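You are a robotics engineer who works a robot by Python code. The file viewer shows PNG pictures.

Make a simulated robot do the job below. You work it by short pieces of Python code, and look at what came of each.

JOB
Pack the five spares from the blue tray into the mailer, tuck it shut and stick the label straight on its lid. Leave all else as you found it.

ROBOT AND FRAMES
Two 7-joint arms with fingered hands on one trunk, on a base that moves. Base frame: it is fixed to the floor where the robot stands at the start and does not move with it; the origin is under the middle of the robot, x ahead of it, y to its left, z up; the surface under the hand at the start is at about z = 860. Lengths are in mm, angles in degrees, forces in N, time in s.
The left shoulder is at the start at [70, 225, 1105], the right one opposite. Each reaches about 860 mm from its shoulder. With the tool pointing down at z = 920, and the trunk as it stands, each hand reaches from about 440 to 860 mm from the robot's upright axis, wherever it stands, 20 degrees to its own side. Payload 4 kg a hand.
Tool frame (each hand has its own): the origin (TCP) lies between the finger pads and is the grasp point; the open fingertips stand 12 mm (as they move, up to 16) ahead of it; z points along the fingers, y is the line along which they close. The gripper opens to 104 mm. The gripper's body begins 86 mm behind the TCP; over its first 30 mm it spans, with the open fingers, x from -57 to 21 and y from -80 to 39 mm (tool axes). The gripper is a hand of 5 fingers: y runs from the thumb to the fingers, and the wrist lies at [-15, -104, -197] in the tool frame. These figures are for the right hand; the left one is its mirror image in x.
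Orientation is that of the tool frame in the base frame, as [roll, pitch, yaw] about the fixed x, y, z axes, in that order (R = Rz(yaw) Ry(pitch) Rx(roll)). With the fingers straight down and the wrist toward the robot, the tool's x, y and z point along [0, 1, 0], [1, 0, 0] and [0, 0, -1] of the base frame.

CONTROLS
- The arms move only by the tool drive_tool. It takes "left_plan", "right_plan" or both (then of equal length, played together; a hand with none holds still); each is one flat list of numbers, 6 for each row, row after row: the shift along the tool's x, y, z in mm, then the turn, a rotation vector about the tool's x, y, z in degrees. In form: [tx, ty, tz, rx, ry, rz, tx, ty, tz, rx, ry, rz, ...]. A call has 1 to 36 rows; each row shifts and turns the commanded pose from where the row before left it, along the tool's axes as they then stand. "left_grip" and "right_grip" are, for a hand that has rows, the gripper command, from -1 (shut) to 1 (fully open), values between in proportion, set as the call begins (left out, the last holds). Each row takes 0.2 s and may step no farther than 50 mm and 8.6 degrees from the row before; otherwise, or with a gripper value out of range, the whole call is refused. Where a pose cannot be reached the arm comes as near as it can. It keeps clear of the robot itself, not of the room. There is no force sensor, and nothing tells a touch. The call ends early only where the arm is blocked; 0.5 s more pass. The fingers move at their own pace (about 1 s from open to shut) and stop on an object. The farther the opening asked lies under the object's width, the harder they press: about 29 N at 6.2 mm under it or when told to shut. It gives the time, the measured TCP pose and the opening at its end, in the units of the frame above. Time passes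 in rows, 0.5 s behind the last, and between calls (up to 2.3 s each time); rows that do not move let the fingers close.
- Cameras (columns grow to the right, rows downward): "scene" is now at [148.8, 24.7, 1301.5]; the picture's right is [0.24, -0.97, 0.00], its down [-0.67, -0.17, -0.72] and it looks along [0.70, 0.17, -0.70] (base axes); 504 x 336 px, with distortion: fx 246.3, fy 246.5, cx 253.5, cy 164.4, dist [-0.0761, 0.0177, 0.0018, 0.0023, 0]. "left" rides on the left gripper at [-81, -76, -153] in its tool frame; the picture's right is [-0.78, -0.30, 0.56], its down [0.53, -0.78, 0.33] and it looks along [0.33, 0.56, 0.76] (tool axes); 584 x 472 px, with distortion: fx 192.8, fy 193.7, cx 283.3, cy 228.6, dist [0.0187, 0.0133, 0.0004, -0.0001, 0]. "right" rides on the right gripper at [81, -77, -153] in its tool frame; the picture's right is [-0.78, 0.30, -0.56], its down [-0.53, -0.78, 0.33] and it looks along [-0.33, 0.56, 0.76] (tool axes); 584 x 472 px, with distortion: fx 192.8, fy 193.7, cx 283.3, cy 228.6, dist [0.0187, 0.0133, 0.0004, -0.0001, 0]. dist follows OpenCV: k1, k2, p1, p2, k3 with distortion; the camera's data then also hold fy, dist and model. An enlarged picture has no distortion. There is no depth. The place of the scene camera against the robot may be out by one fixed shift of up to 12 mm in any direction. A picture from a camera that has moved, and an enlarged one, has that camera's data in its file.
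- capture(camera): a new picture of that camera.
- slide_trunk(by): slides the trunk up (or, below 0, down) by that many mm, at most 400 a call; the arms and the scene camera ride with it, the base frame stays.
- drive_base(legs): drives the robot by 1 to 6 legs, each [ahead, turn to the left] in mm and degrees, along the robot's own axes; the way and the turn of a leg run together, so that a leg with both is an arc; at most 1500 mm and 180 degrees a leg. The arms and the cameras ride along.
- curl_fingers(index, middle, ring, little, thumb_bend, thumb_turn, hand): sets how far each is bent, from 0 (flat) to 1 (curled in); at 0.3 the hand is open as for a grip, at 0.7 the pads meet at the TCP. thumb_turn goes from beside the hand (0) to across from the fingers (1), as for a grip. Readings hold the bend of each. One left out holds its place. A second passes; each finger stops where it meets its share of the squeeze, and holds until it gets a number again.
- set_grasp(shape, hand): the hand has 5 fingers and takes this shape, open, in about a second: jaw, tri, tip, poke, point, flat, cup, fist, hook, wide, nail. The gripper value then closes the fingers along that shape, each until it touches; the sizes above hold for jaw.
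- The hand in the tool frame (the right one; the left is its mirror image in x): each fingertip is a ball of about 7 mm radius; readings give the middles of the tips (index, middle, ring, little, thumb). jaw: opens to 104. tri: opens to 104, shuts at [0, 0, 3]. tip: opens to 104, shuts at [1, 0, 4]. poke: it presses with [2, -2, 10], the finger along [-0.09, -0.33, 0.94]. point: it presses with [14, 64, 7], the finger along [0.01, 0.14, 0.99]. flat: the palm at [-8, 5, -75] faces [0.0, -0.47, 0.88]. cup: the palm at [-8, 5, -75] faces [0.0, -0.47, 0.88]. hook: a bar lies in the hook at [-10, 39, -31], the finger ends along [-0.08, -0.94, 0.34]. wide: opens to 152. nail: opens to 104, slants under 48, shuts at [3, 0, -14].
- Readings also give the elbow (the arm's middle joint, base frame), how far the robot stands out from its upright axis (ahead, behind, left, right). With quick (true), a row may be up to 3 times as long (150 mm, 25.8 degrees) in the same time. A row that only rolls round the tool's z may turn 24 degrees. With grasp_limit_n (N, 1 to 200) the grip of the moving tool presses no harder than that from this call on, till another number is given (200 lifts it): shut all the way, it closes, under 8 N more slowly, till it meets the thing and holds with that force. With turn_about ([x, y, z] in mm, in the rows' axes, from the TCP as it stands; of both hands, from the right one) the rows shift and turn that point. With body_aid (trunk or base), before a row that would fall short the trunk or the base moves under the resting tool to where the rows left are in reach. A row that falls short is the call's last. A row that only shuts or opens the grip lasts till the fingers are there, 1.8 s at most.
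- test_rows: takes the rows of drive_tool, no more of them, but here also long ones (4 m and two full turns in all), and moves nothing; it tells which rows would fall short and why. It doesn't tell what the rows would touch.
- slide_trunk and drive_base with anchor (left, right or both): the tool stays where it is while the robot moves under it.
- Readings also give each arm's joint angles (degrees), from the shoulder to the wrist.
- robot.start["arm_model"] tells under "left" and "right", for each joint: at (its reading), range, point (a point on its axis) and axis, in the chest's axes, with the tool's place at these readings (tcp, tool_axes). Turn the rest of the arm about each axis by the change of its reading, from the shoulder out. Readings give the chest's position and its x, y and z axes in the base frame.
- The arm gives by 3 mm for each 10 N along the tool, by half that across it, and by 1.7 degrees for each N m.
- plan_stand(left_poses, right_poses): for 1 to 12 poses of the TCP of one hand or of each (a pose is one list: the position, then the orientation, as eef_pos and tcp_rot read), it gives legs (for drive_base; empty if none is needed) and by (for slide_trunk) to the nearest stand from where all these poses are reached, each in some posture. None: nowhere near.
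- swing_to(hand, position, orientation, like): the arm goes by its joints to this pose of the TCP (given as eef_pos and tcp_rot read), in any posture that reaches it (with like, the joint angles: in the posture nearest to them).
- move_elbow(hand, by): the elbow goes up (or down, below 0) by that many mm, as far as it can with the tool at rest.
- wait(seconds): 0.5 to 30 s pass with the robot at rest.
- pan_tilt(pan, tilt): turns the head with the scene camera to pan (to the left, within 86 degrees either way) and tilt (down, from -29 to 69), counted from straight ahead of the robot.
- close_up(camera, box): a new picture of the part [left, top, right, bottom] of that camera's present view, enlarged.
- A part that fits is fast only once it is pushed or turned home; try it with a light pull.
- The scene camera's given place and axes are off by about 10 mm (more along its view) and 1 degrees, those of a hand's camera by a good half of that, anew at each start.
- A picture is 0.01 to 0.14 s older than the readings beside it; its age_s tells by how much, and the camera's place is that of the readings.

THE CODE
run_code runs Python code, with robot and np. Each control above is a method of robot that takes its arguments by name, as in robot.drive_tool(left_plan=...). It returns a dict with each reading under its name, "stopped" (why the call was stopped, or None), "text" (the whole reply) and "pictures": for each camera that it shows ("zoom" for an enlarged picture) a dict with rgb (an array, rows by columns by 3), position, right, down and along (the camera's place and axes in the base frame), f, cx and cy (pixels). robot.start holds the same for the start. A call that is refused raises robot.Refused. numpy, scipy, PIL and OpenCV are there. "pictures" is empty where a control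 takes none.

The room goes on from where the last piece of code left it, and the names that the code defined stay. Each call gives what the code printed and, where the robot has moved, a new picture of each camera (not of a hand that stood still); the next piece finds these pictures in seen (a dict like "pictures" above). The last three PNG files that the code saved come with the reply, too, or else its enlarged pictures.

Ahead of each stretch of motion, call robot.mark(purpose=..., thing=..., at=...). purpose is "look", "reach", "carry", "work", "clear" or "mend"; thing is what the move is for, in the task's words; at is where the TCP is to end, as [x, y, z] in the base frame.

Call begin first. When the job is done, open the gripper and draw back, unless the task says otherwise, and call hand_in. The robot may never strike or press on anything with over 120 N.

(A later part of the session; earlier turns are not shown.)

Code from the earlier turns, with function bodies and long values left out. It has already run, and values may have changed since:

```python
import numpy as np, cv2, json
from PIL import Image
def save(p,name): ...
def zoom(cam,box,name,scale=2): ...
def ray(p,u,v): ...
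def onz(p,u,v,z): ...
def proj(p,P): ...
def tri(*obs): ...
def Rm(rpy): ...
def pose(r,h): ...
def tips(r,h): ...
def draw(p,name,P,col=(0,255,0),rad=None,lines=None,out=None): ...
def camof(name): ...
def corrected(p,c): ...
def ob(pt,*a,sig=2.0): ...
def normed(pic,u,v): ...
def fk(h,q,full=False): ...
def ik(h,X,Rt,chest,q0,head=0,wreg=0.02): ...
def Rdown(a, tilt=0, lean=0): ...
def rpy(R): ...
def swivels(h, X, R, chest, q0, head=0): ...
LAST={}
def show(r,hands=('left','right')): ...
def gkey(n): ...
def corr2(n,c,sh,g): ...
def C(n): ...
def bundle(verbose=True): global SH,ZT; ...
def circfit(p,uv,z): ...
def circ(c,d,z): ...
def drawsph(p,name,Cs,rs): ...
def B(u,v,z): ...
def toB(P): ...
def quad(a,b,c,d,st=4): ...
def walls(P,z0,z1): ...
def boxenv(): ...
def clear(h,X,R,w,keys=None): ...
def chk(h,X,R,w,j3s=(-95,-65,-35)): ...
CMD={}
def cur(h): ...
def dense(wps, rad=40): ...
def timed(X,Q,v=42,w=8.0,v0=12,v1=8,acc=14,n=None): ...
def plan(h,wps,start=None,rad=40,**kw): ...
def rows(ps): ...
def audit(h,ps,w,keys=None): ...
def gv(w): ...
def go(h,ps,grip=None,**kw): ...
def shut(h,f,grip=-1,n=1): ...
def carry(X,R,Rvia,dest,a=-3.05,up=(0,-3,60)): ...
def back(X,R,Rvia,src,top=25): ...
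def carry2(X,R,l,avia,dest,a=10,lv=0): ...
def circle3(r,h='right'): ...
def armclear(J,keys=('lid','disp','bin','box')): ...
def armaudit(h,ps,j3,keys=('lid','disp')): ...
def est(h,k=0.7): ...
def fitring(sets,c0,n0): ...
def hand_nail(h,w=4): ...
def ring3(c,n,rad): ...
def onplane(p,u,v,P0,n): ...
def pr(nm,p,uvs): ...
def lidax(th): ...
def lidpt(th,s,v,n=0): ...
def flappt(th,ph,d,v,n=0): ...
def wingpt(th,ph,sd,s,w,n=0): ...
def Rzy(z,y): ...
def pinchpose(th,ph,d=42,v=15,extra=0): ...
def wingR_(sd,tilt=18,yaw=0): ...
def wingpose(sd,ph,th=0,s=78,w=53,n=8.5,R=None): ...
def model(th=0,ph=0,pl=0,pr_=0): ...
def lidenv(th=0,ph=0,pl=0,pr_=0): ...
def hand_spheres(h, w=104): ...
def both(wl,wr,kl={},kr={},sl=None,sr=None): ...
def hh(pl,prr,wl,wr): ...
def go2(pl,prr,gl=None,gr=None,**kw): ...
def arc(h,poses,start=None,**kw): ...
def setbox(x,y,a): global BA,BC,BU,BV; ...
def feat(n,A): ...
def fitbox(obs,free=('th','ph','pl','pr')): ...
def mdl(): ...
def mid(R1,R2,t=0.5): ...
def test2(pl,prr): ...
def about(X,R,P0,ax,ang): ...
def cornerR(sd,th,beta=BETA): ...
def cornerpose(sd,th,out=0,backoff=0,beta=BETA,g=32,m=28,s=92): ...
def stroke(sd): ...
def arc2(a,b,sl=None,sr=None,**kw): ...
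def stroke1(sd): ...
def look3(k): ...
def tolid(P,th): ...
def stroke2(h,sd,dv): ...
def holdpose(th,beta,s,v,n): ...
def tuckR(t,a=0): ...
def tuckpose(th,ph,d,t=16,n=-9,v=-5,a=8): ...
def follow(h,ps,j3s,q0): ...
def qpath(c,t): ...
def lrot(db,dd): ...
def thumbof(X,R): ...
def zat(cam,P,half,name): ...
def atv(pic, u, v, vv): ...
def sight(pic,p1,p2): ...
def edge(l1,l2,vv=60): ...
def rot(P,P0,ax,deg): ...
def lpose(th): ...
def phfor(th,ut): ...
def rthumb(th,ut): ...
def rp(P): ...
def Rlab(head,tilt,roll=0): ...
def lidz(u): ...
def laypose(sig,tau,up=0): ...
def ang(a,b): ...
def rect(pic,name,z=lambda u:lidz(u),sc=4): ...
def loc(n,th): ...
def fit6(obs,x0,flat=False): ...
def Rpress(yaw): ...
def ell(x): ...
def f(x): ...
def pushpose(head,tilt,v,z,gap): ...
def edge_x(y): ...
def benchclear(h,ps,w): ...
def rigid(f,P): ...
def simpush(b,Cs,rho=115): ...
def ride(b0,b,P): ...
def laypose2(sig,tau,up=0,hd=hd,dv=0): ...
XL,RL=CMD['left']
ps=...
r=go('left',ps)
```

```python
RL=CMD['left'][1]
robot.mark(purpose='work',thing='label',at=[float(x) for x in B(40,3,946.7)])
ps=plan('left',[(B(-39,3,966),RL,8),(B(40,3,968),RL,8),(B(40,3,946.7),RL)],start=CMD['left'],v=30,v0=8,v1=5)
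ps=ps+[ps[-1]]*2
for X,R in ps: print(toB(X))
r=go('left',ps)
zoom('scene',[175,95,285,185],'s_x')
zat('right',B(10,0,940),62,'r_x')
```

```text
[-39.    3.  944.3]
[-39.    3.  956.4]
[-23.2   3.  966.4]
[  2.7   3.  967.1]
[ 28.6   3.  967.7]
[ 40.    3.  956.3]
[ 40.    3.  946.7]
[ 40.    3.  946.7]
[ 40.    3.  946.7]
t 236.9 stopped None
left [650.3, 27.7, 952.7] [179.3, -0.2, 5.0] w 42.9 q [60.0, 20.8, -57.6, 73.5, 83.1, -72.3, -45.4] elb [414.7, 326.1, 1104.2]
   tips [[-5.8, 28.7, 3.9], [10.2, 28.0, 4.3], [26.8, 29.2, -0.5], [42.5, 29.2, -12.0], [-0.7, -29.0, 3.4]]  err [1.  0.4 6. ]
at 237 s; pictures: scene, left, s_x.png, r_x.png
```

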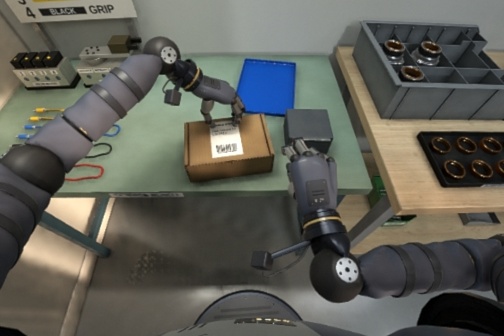

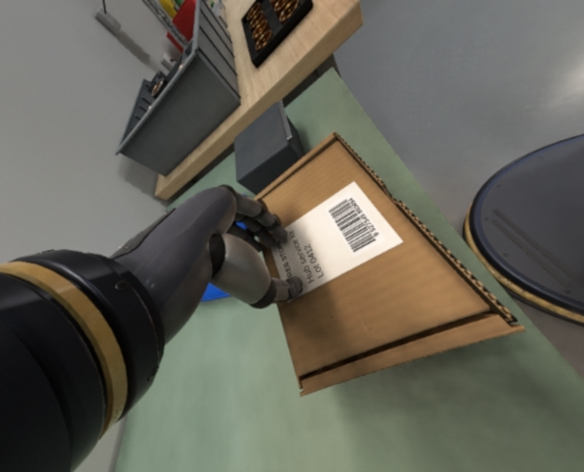

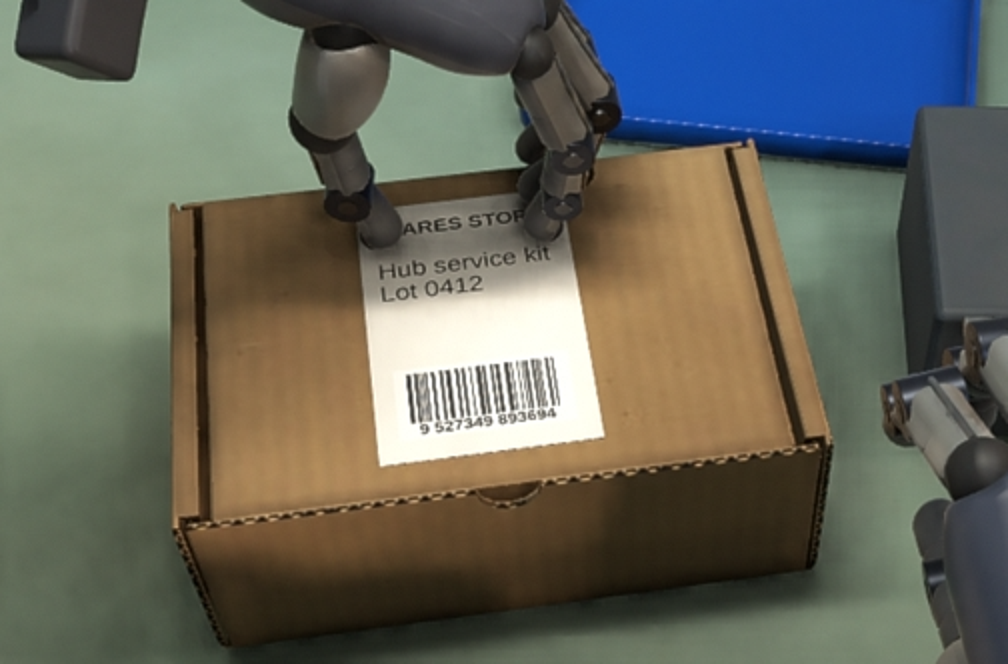

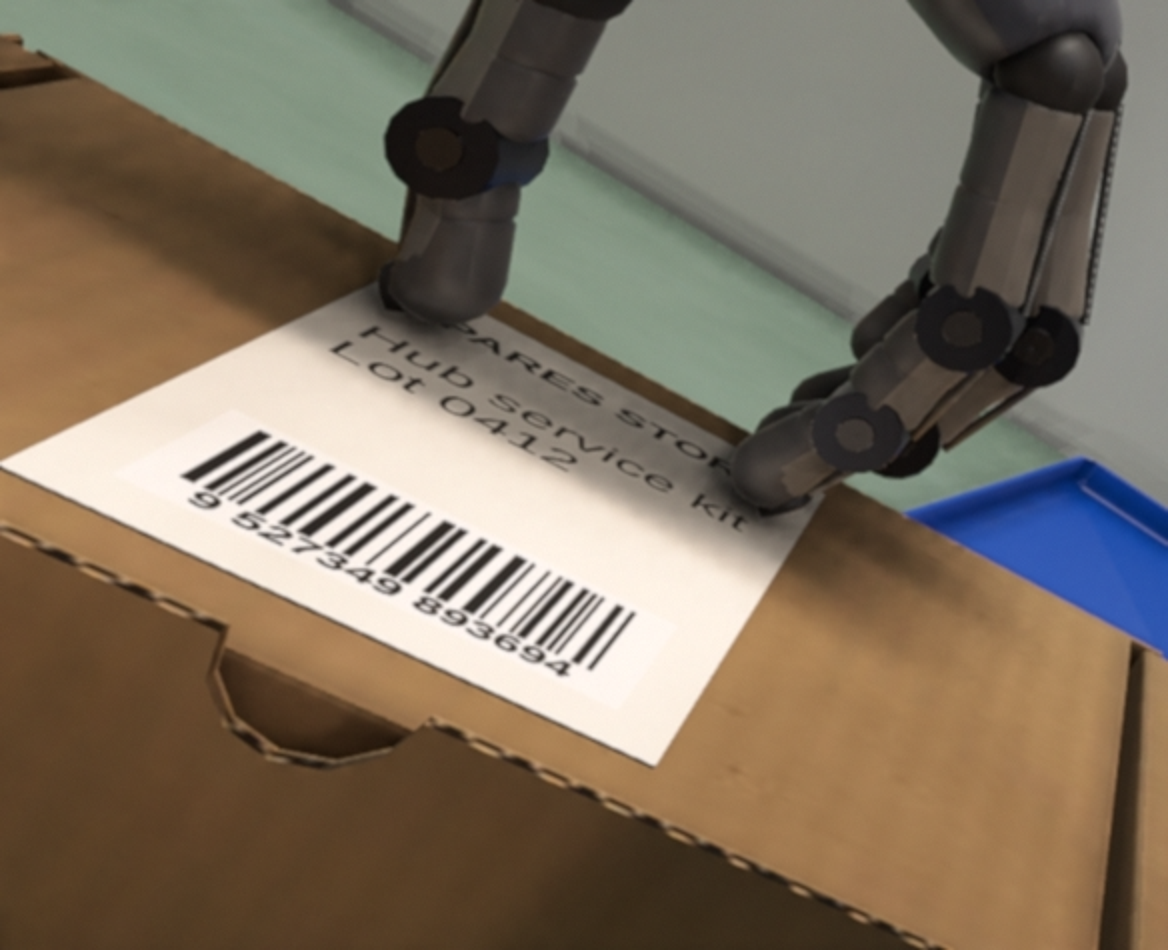

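```python
XL=B(-30,170,1060)
ps1=plan('left',[(B(40,3,985),RL)],start=CMD['left'],v=25,v0=8,v1=16)
pl=plan('left',[(XL,RL)],start=ps1[-1],v=42,v0=20)
XR=np.array([440,-150,1050.])
prr=plan('right',[(XR,CMD['right'][1])],start=CMD['right'],n=len(pl)-1)
print(len(ps1),len(pl),len(prr))
print(robot.test_rows(left_plan=rows(ps1+pl[1:]))['text'][:400])
print(robot.test_rows(right_plan=rows(prr))['text'][:400])
print(hh(pl,prr,104,104))
audit('right',prr,104)
```

```text
4 8 8
every row is in reach
left fingertips at the last pose, as now bent (base frame): [[560.0, 159.0, 1057.0], [577.0, 161.0, 1057.0], [593.0, 161.0, 1061.0], [609.0, 162.0, 1073.0], [560.0, 216.0, 1057.0]]
right hand would fall short: row 1, 2, 3, 4, 5, 6, 7 (row 1: the arm would meet the robot's body; short by 3.0 mm and 0.0 degrees; the last pose is in reach with the trunk moved by 50.0 mm; with body_aid the robot looks for a place from which the rows are in reach)
right fingertips at the last pose, as now bent (base frame): [[451.0, -142.0, 1059.0], [452.0, -159.0, 1059.0], [391.0, -178.0, 1076.0
[151, 156, 168, 189, 214, 238, 257, 268]
7 rows {'box': (111, 'row', 0, 'sph', 16), 'lid': (118, 'row', 0, 'sph', 16), 'disp': (142, 'row', 0, 'sph', 16), 'tray': (312, 'row', 0, 'sph', 23), 'bin': (324, 'row', 6, 'sph', 26), 'flap': (119, 'row', 0, 'sph', 16), 'wl': (244, 'row', 0, 'sph', 16), 'wr': (126, 'row', 0, 'sph', 16)}
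   right hand would fall short: row 1, 2, 3, 4, 5, 6, 7 (row 1: the arm would meet the robot's body; short by 3.0 mm and 0.0 degrees; the last pose is in reach with the trunk moved by 50.0 mm; with body_aid the robot looks for a place from which the rows are in reach)
at 237 s; pictures: scene
```

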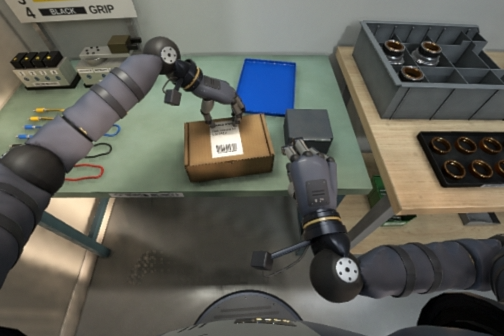

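```python
robot.mark(purpose='clear',thing='label',at=[float(x) for x in XL])
r=go('left',ps1)
prr=[CMD['right']]*len(pl)
r=go2(pl,prr,1.0,1.0)
zoom('scene',[175,95,285,185],'s_x'); rect('s_x','rect_s')
zat('right',B(-10,0,930),85,'r_x')
```

```text
t 238.0 stopped None
left [649.4, 27.9, 985.3] [179.1, 0.1, 5.1] w 42.5 q [62.3, 21.3, -56.3, 75.8, 84.0, -75.1, -42.4] elb [423.7, 331.4, 1123.3]
   tips [[-5.8, 28.7, 3.9], [10.2, 28.0, 4.3], [26.8, 29.2, -0.5], [42.5, 29.2, -12.0], [-0.3, -28.1, 2.8]]  err [0.1 0.6 0.3]
t 240.6 stopped None
left [563.9, 189.2, 1058.3] [179.1, 0.1, 5.0] w 97.6 q [57.8, 49.9, -45.1, 101.2, 98.8, -83.6, -41.6] elb [332.9, 469.3, 1145.2]
right [467.7, -109.5, 1031.6] [125.2, -0.1, 93.6] w 102.0 q [24.2, 45.5, -84.6, 143.7, -63.0, -86.9, 81.2] elb [242.6, -446.3, 1029.7]
   err L [ 0.1  2.3 -1.7] R [-2.3  0.5  1.6]
at 243 s; pictures: scene, right, left, s_x.png, rect_s.png, r_x.png
```

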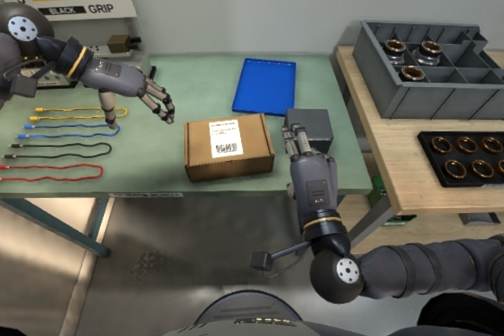

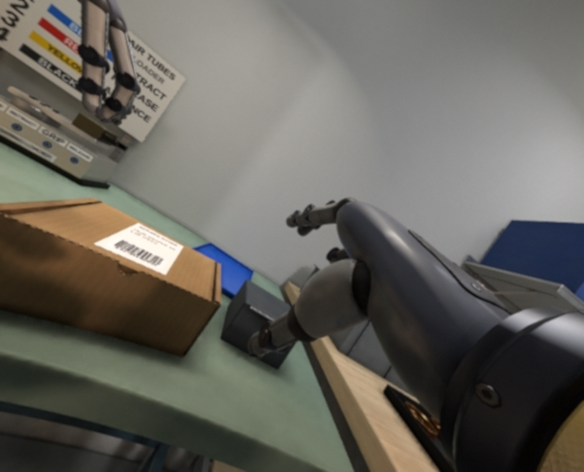

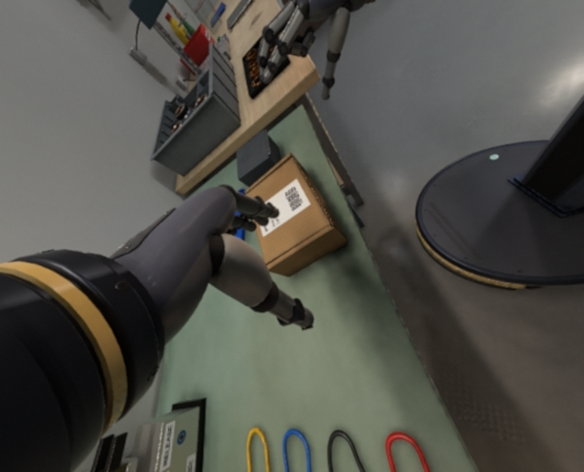

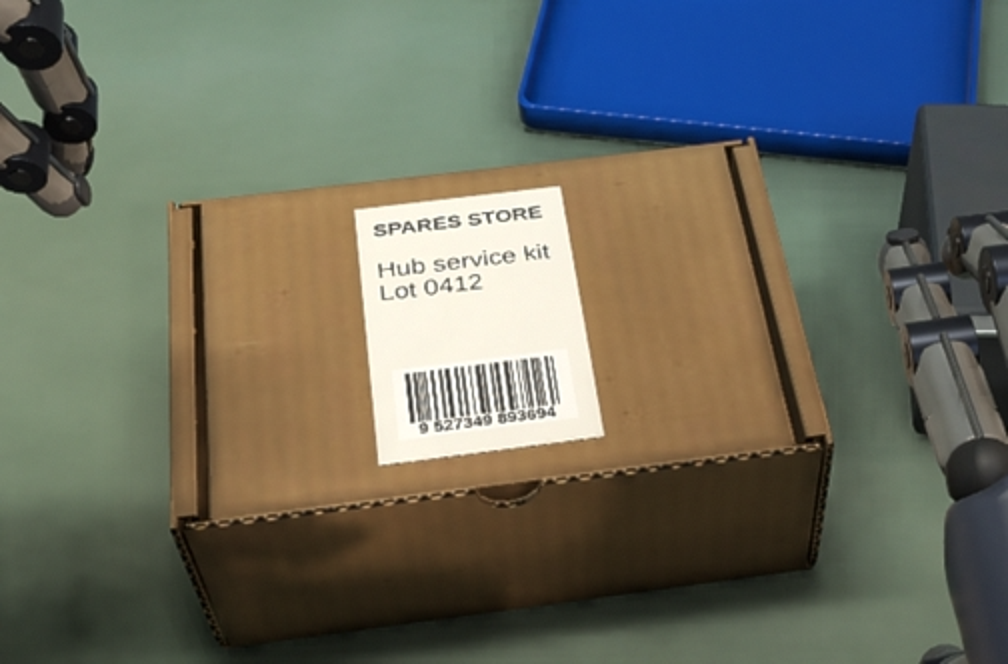

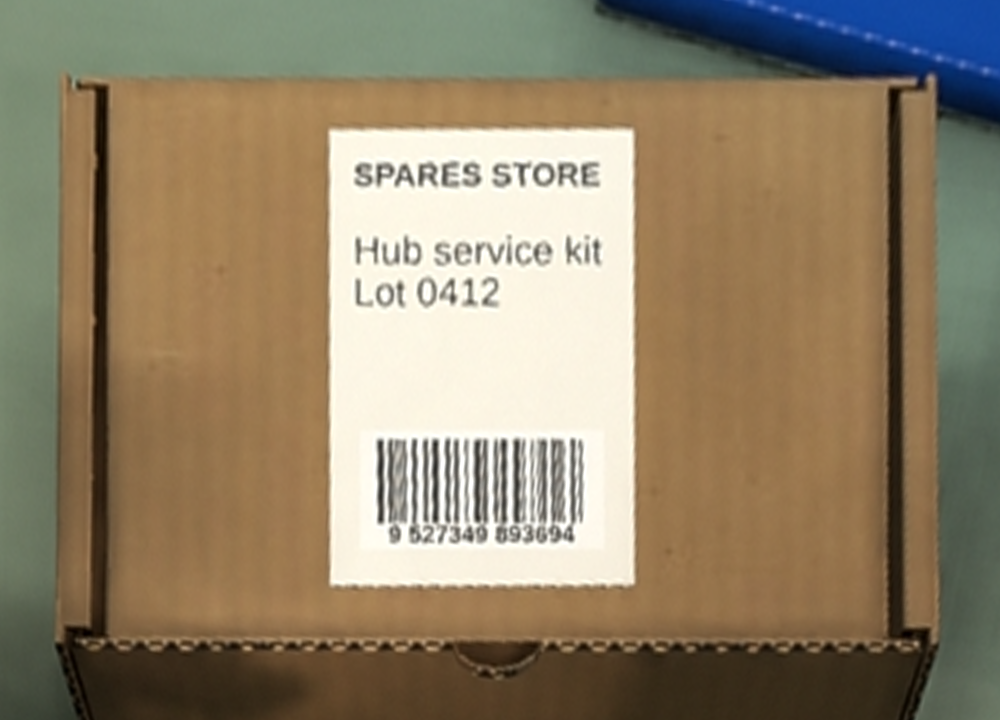

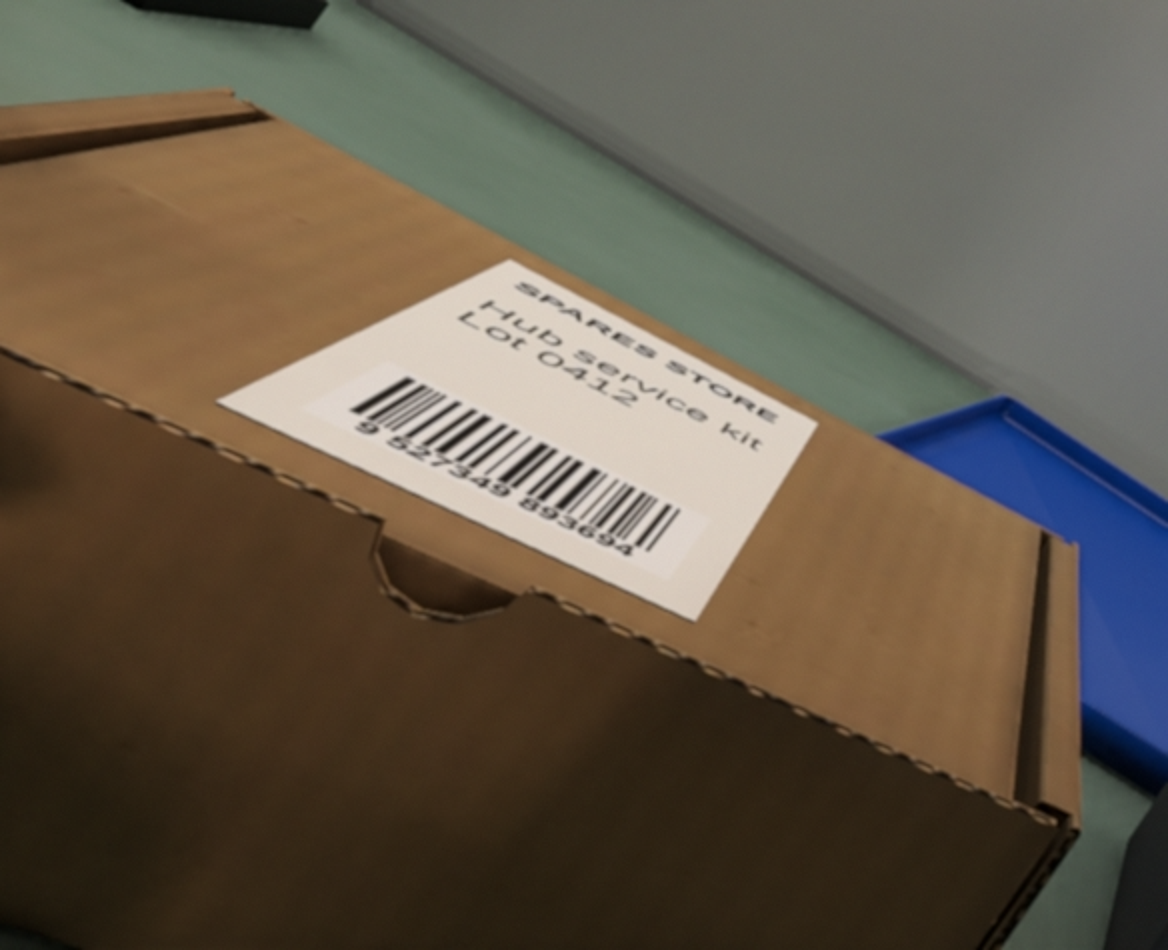

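```python
zat('right',B(-40,3,939),30,'r_y')
a=np.asarray(robot.start['pictures']['scene']['rgb']).astype(np.uint8)
p=robot.capture(camera='scene')['pictures']['scene']; b=np.asarray(p['rgb']).astype(np.uint8)
print(robot.start['pictures']['scene']['position'],p['position'],robot.start['pictures']['scene']['along'],p['along'])
im=Image.fromarray(np.vstack([a,b])); im.resize((im.width*2,im.height*2),Image.BICUBIC).save('cmp.png')
zat('left',B(-10,0,930),60,'l_y')
```

```text
[ 148.8   24.7 1301.5] [ 205.2   -6.1 1430. ] [ 0.7  0.2 -0.7] [ 0.6 -0.  -0.8]
at 247 s; pictures: r_y.png, cmp.png, l_y.png
```

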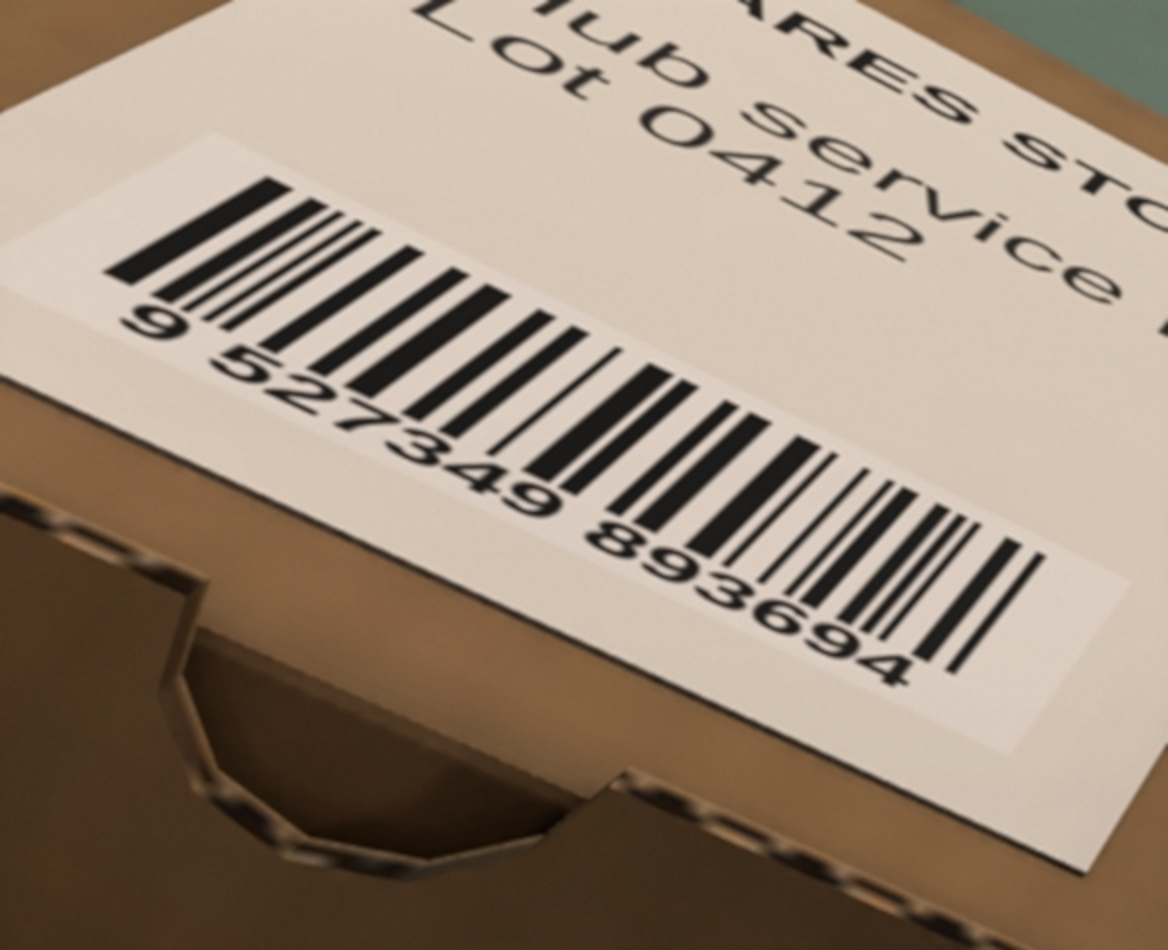

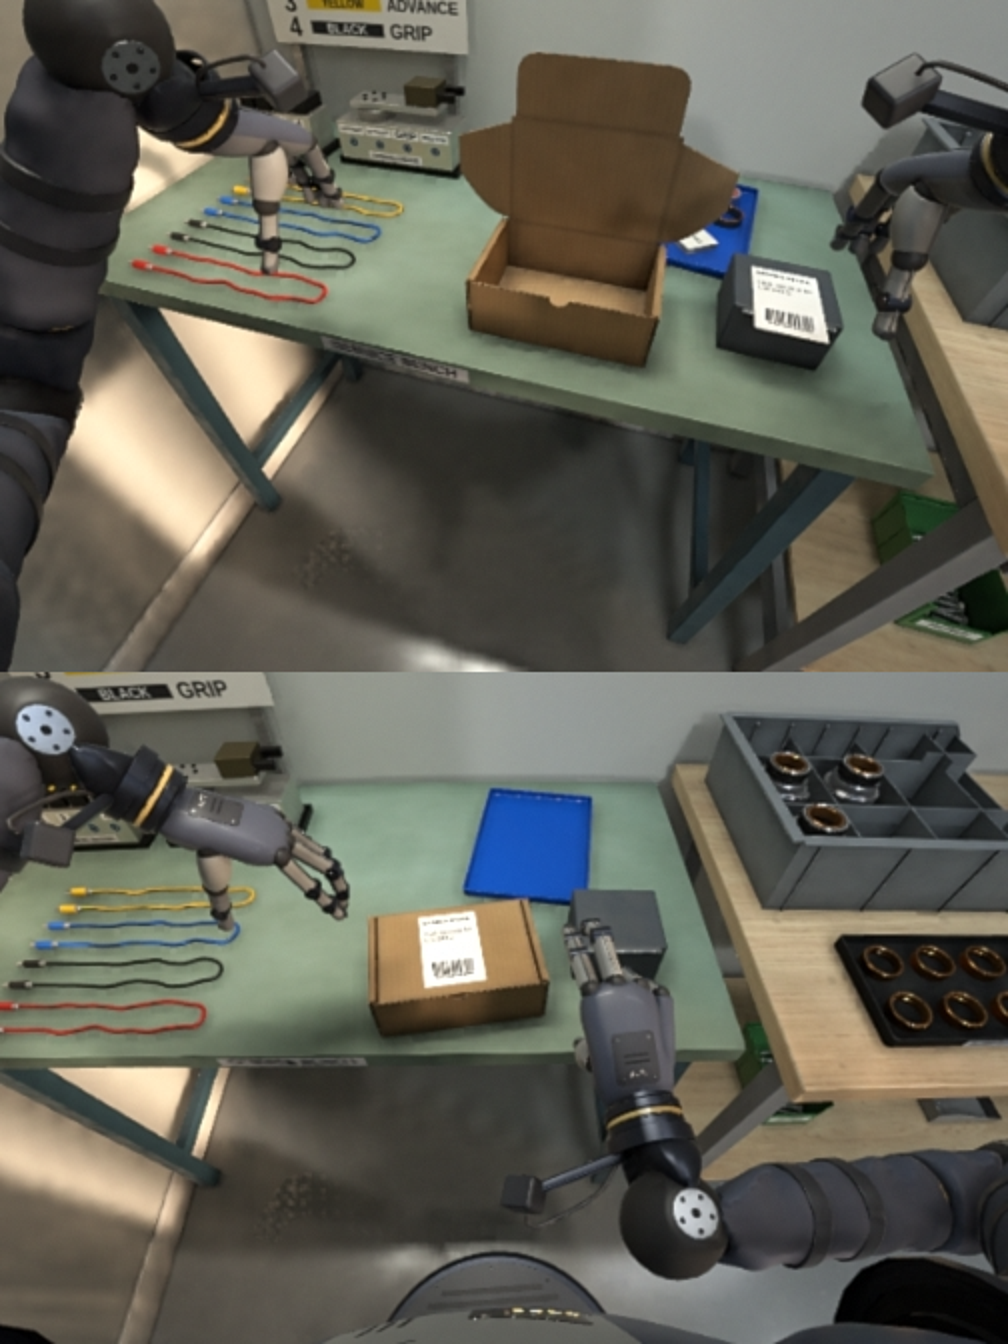

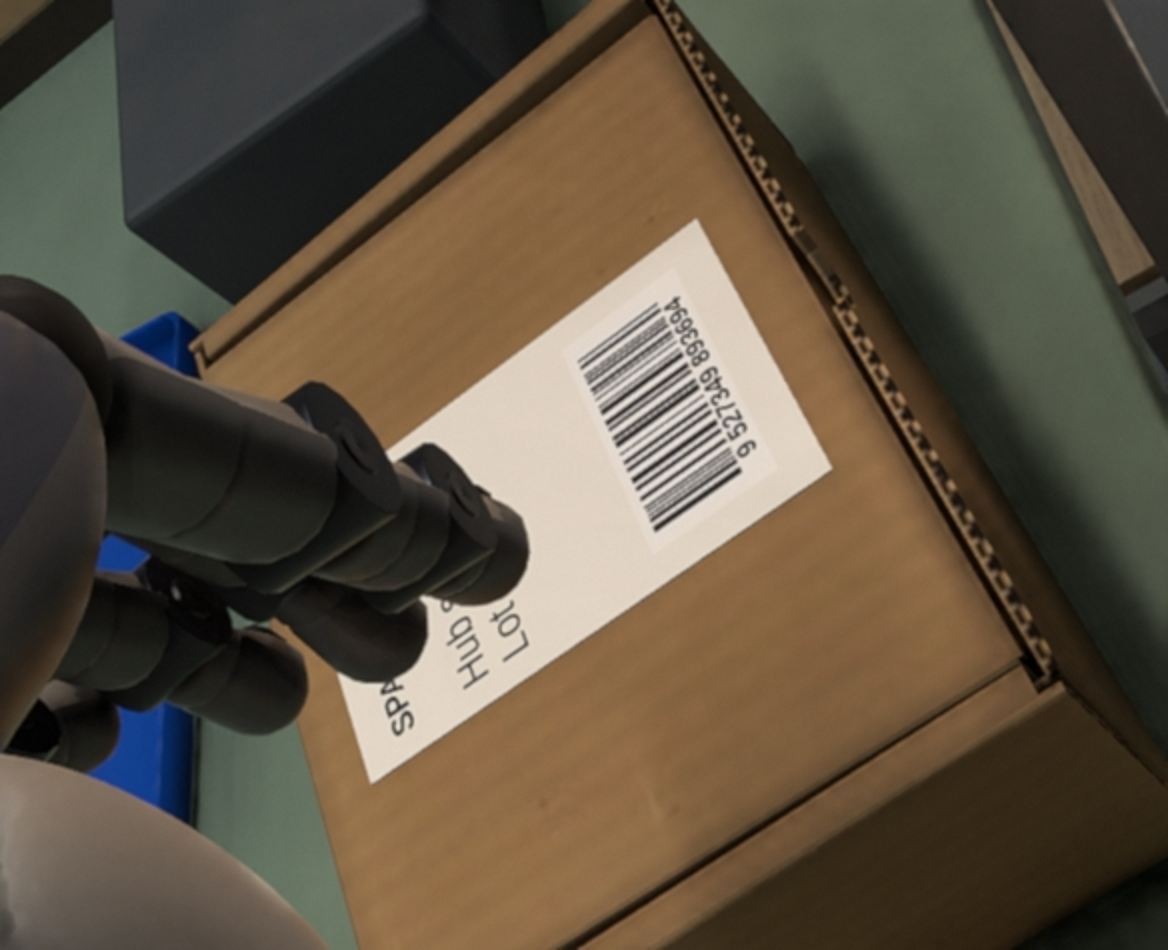

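Request:
hand_in()

```text
Handed in.
```

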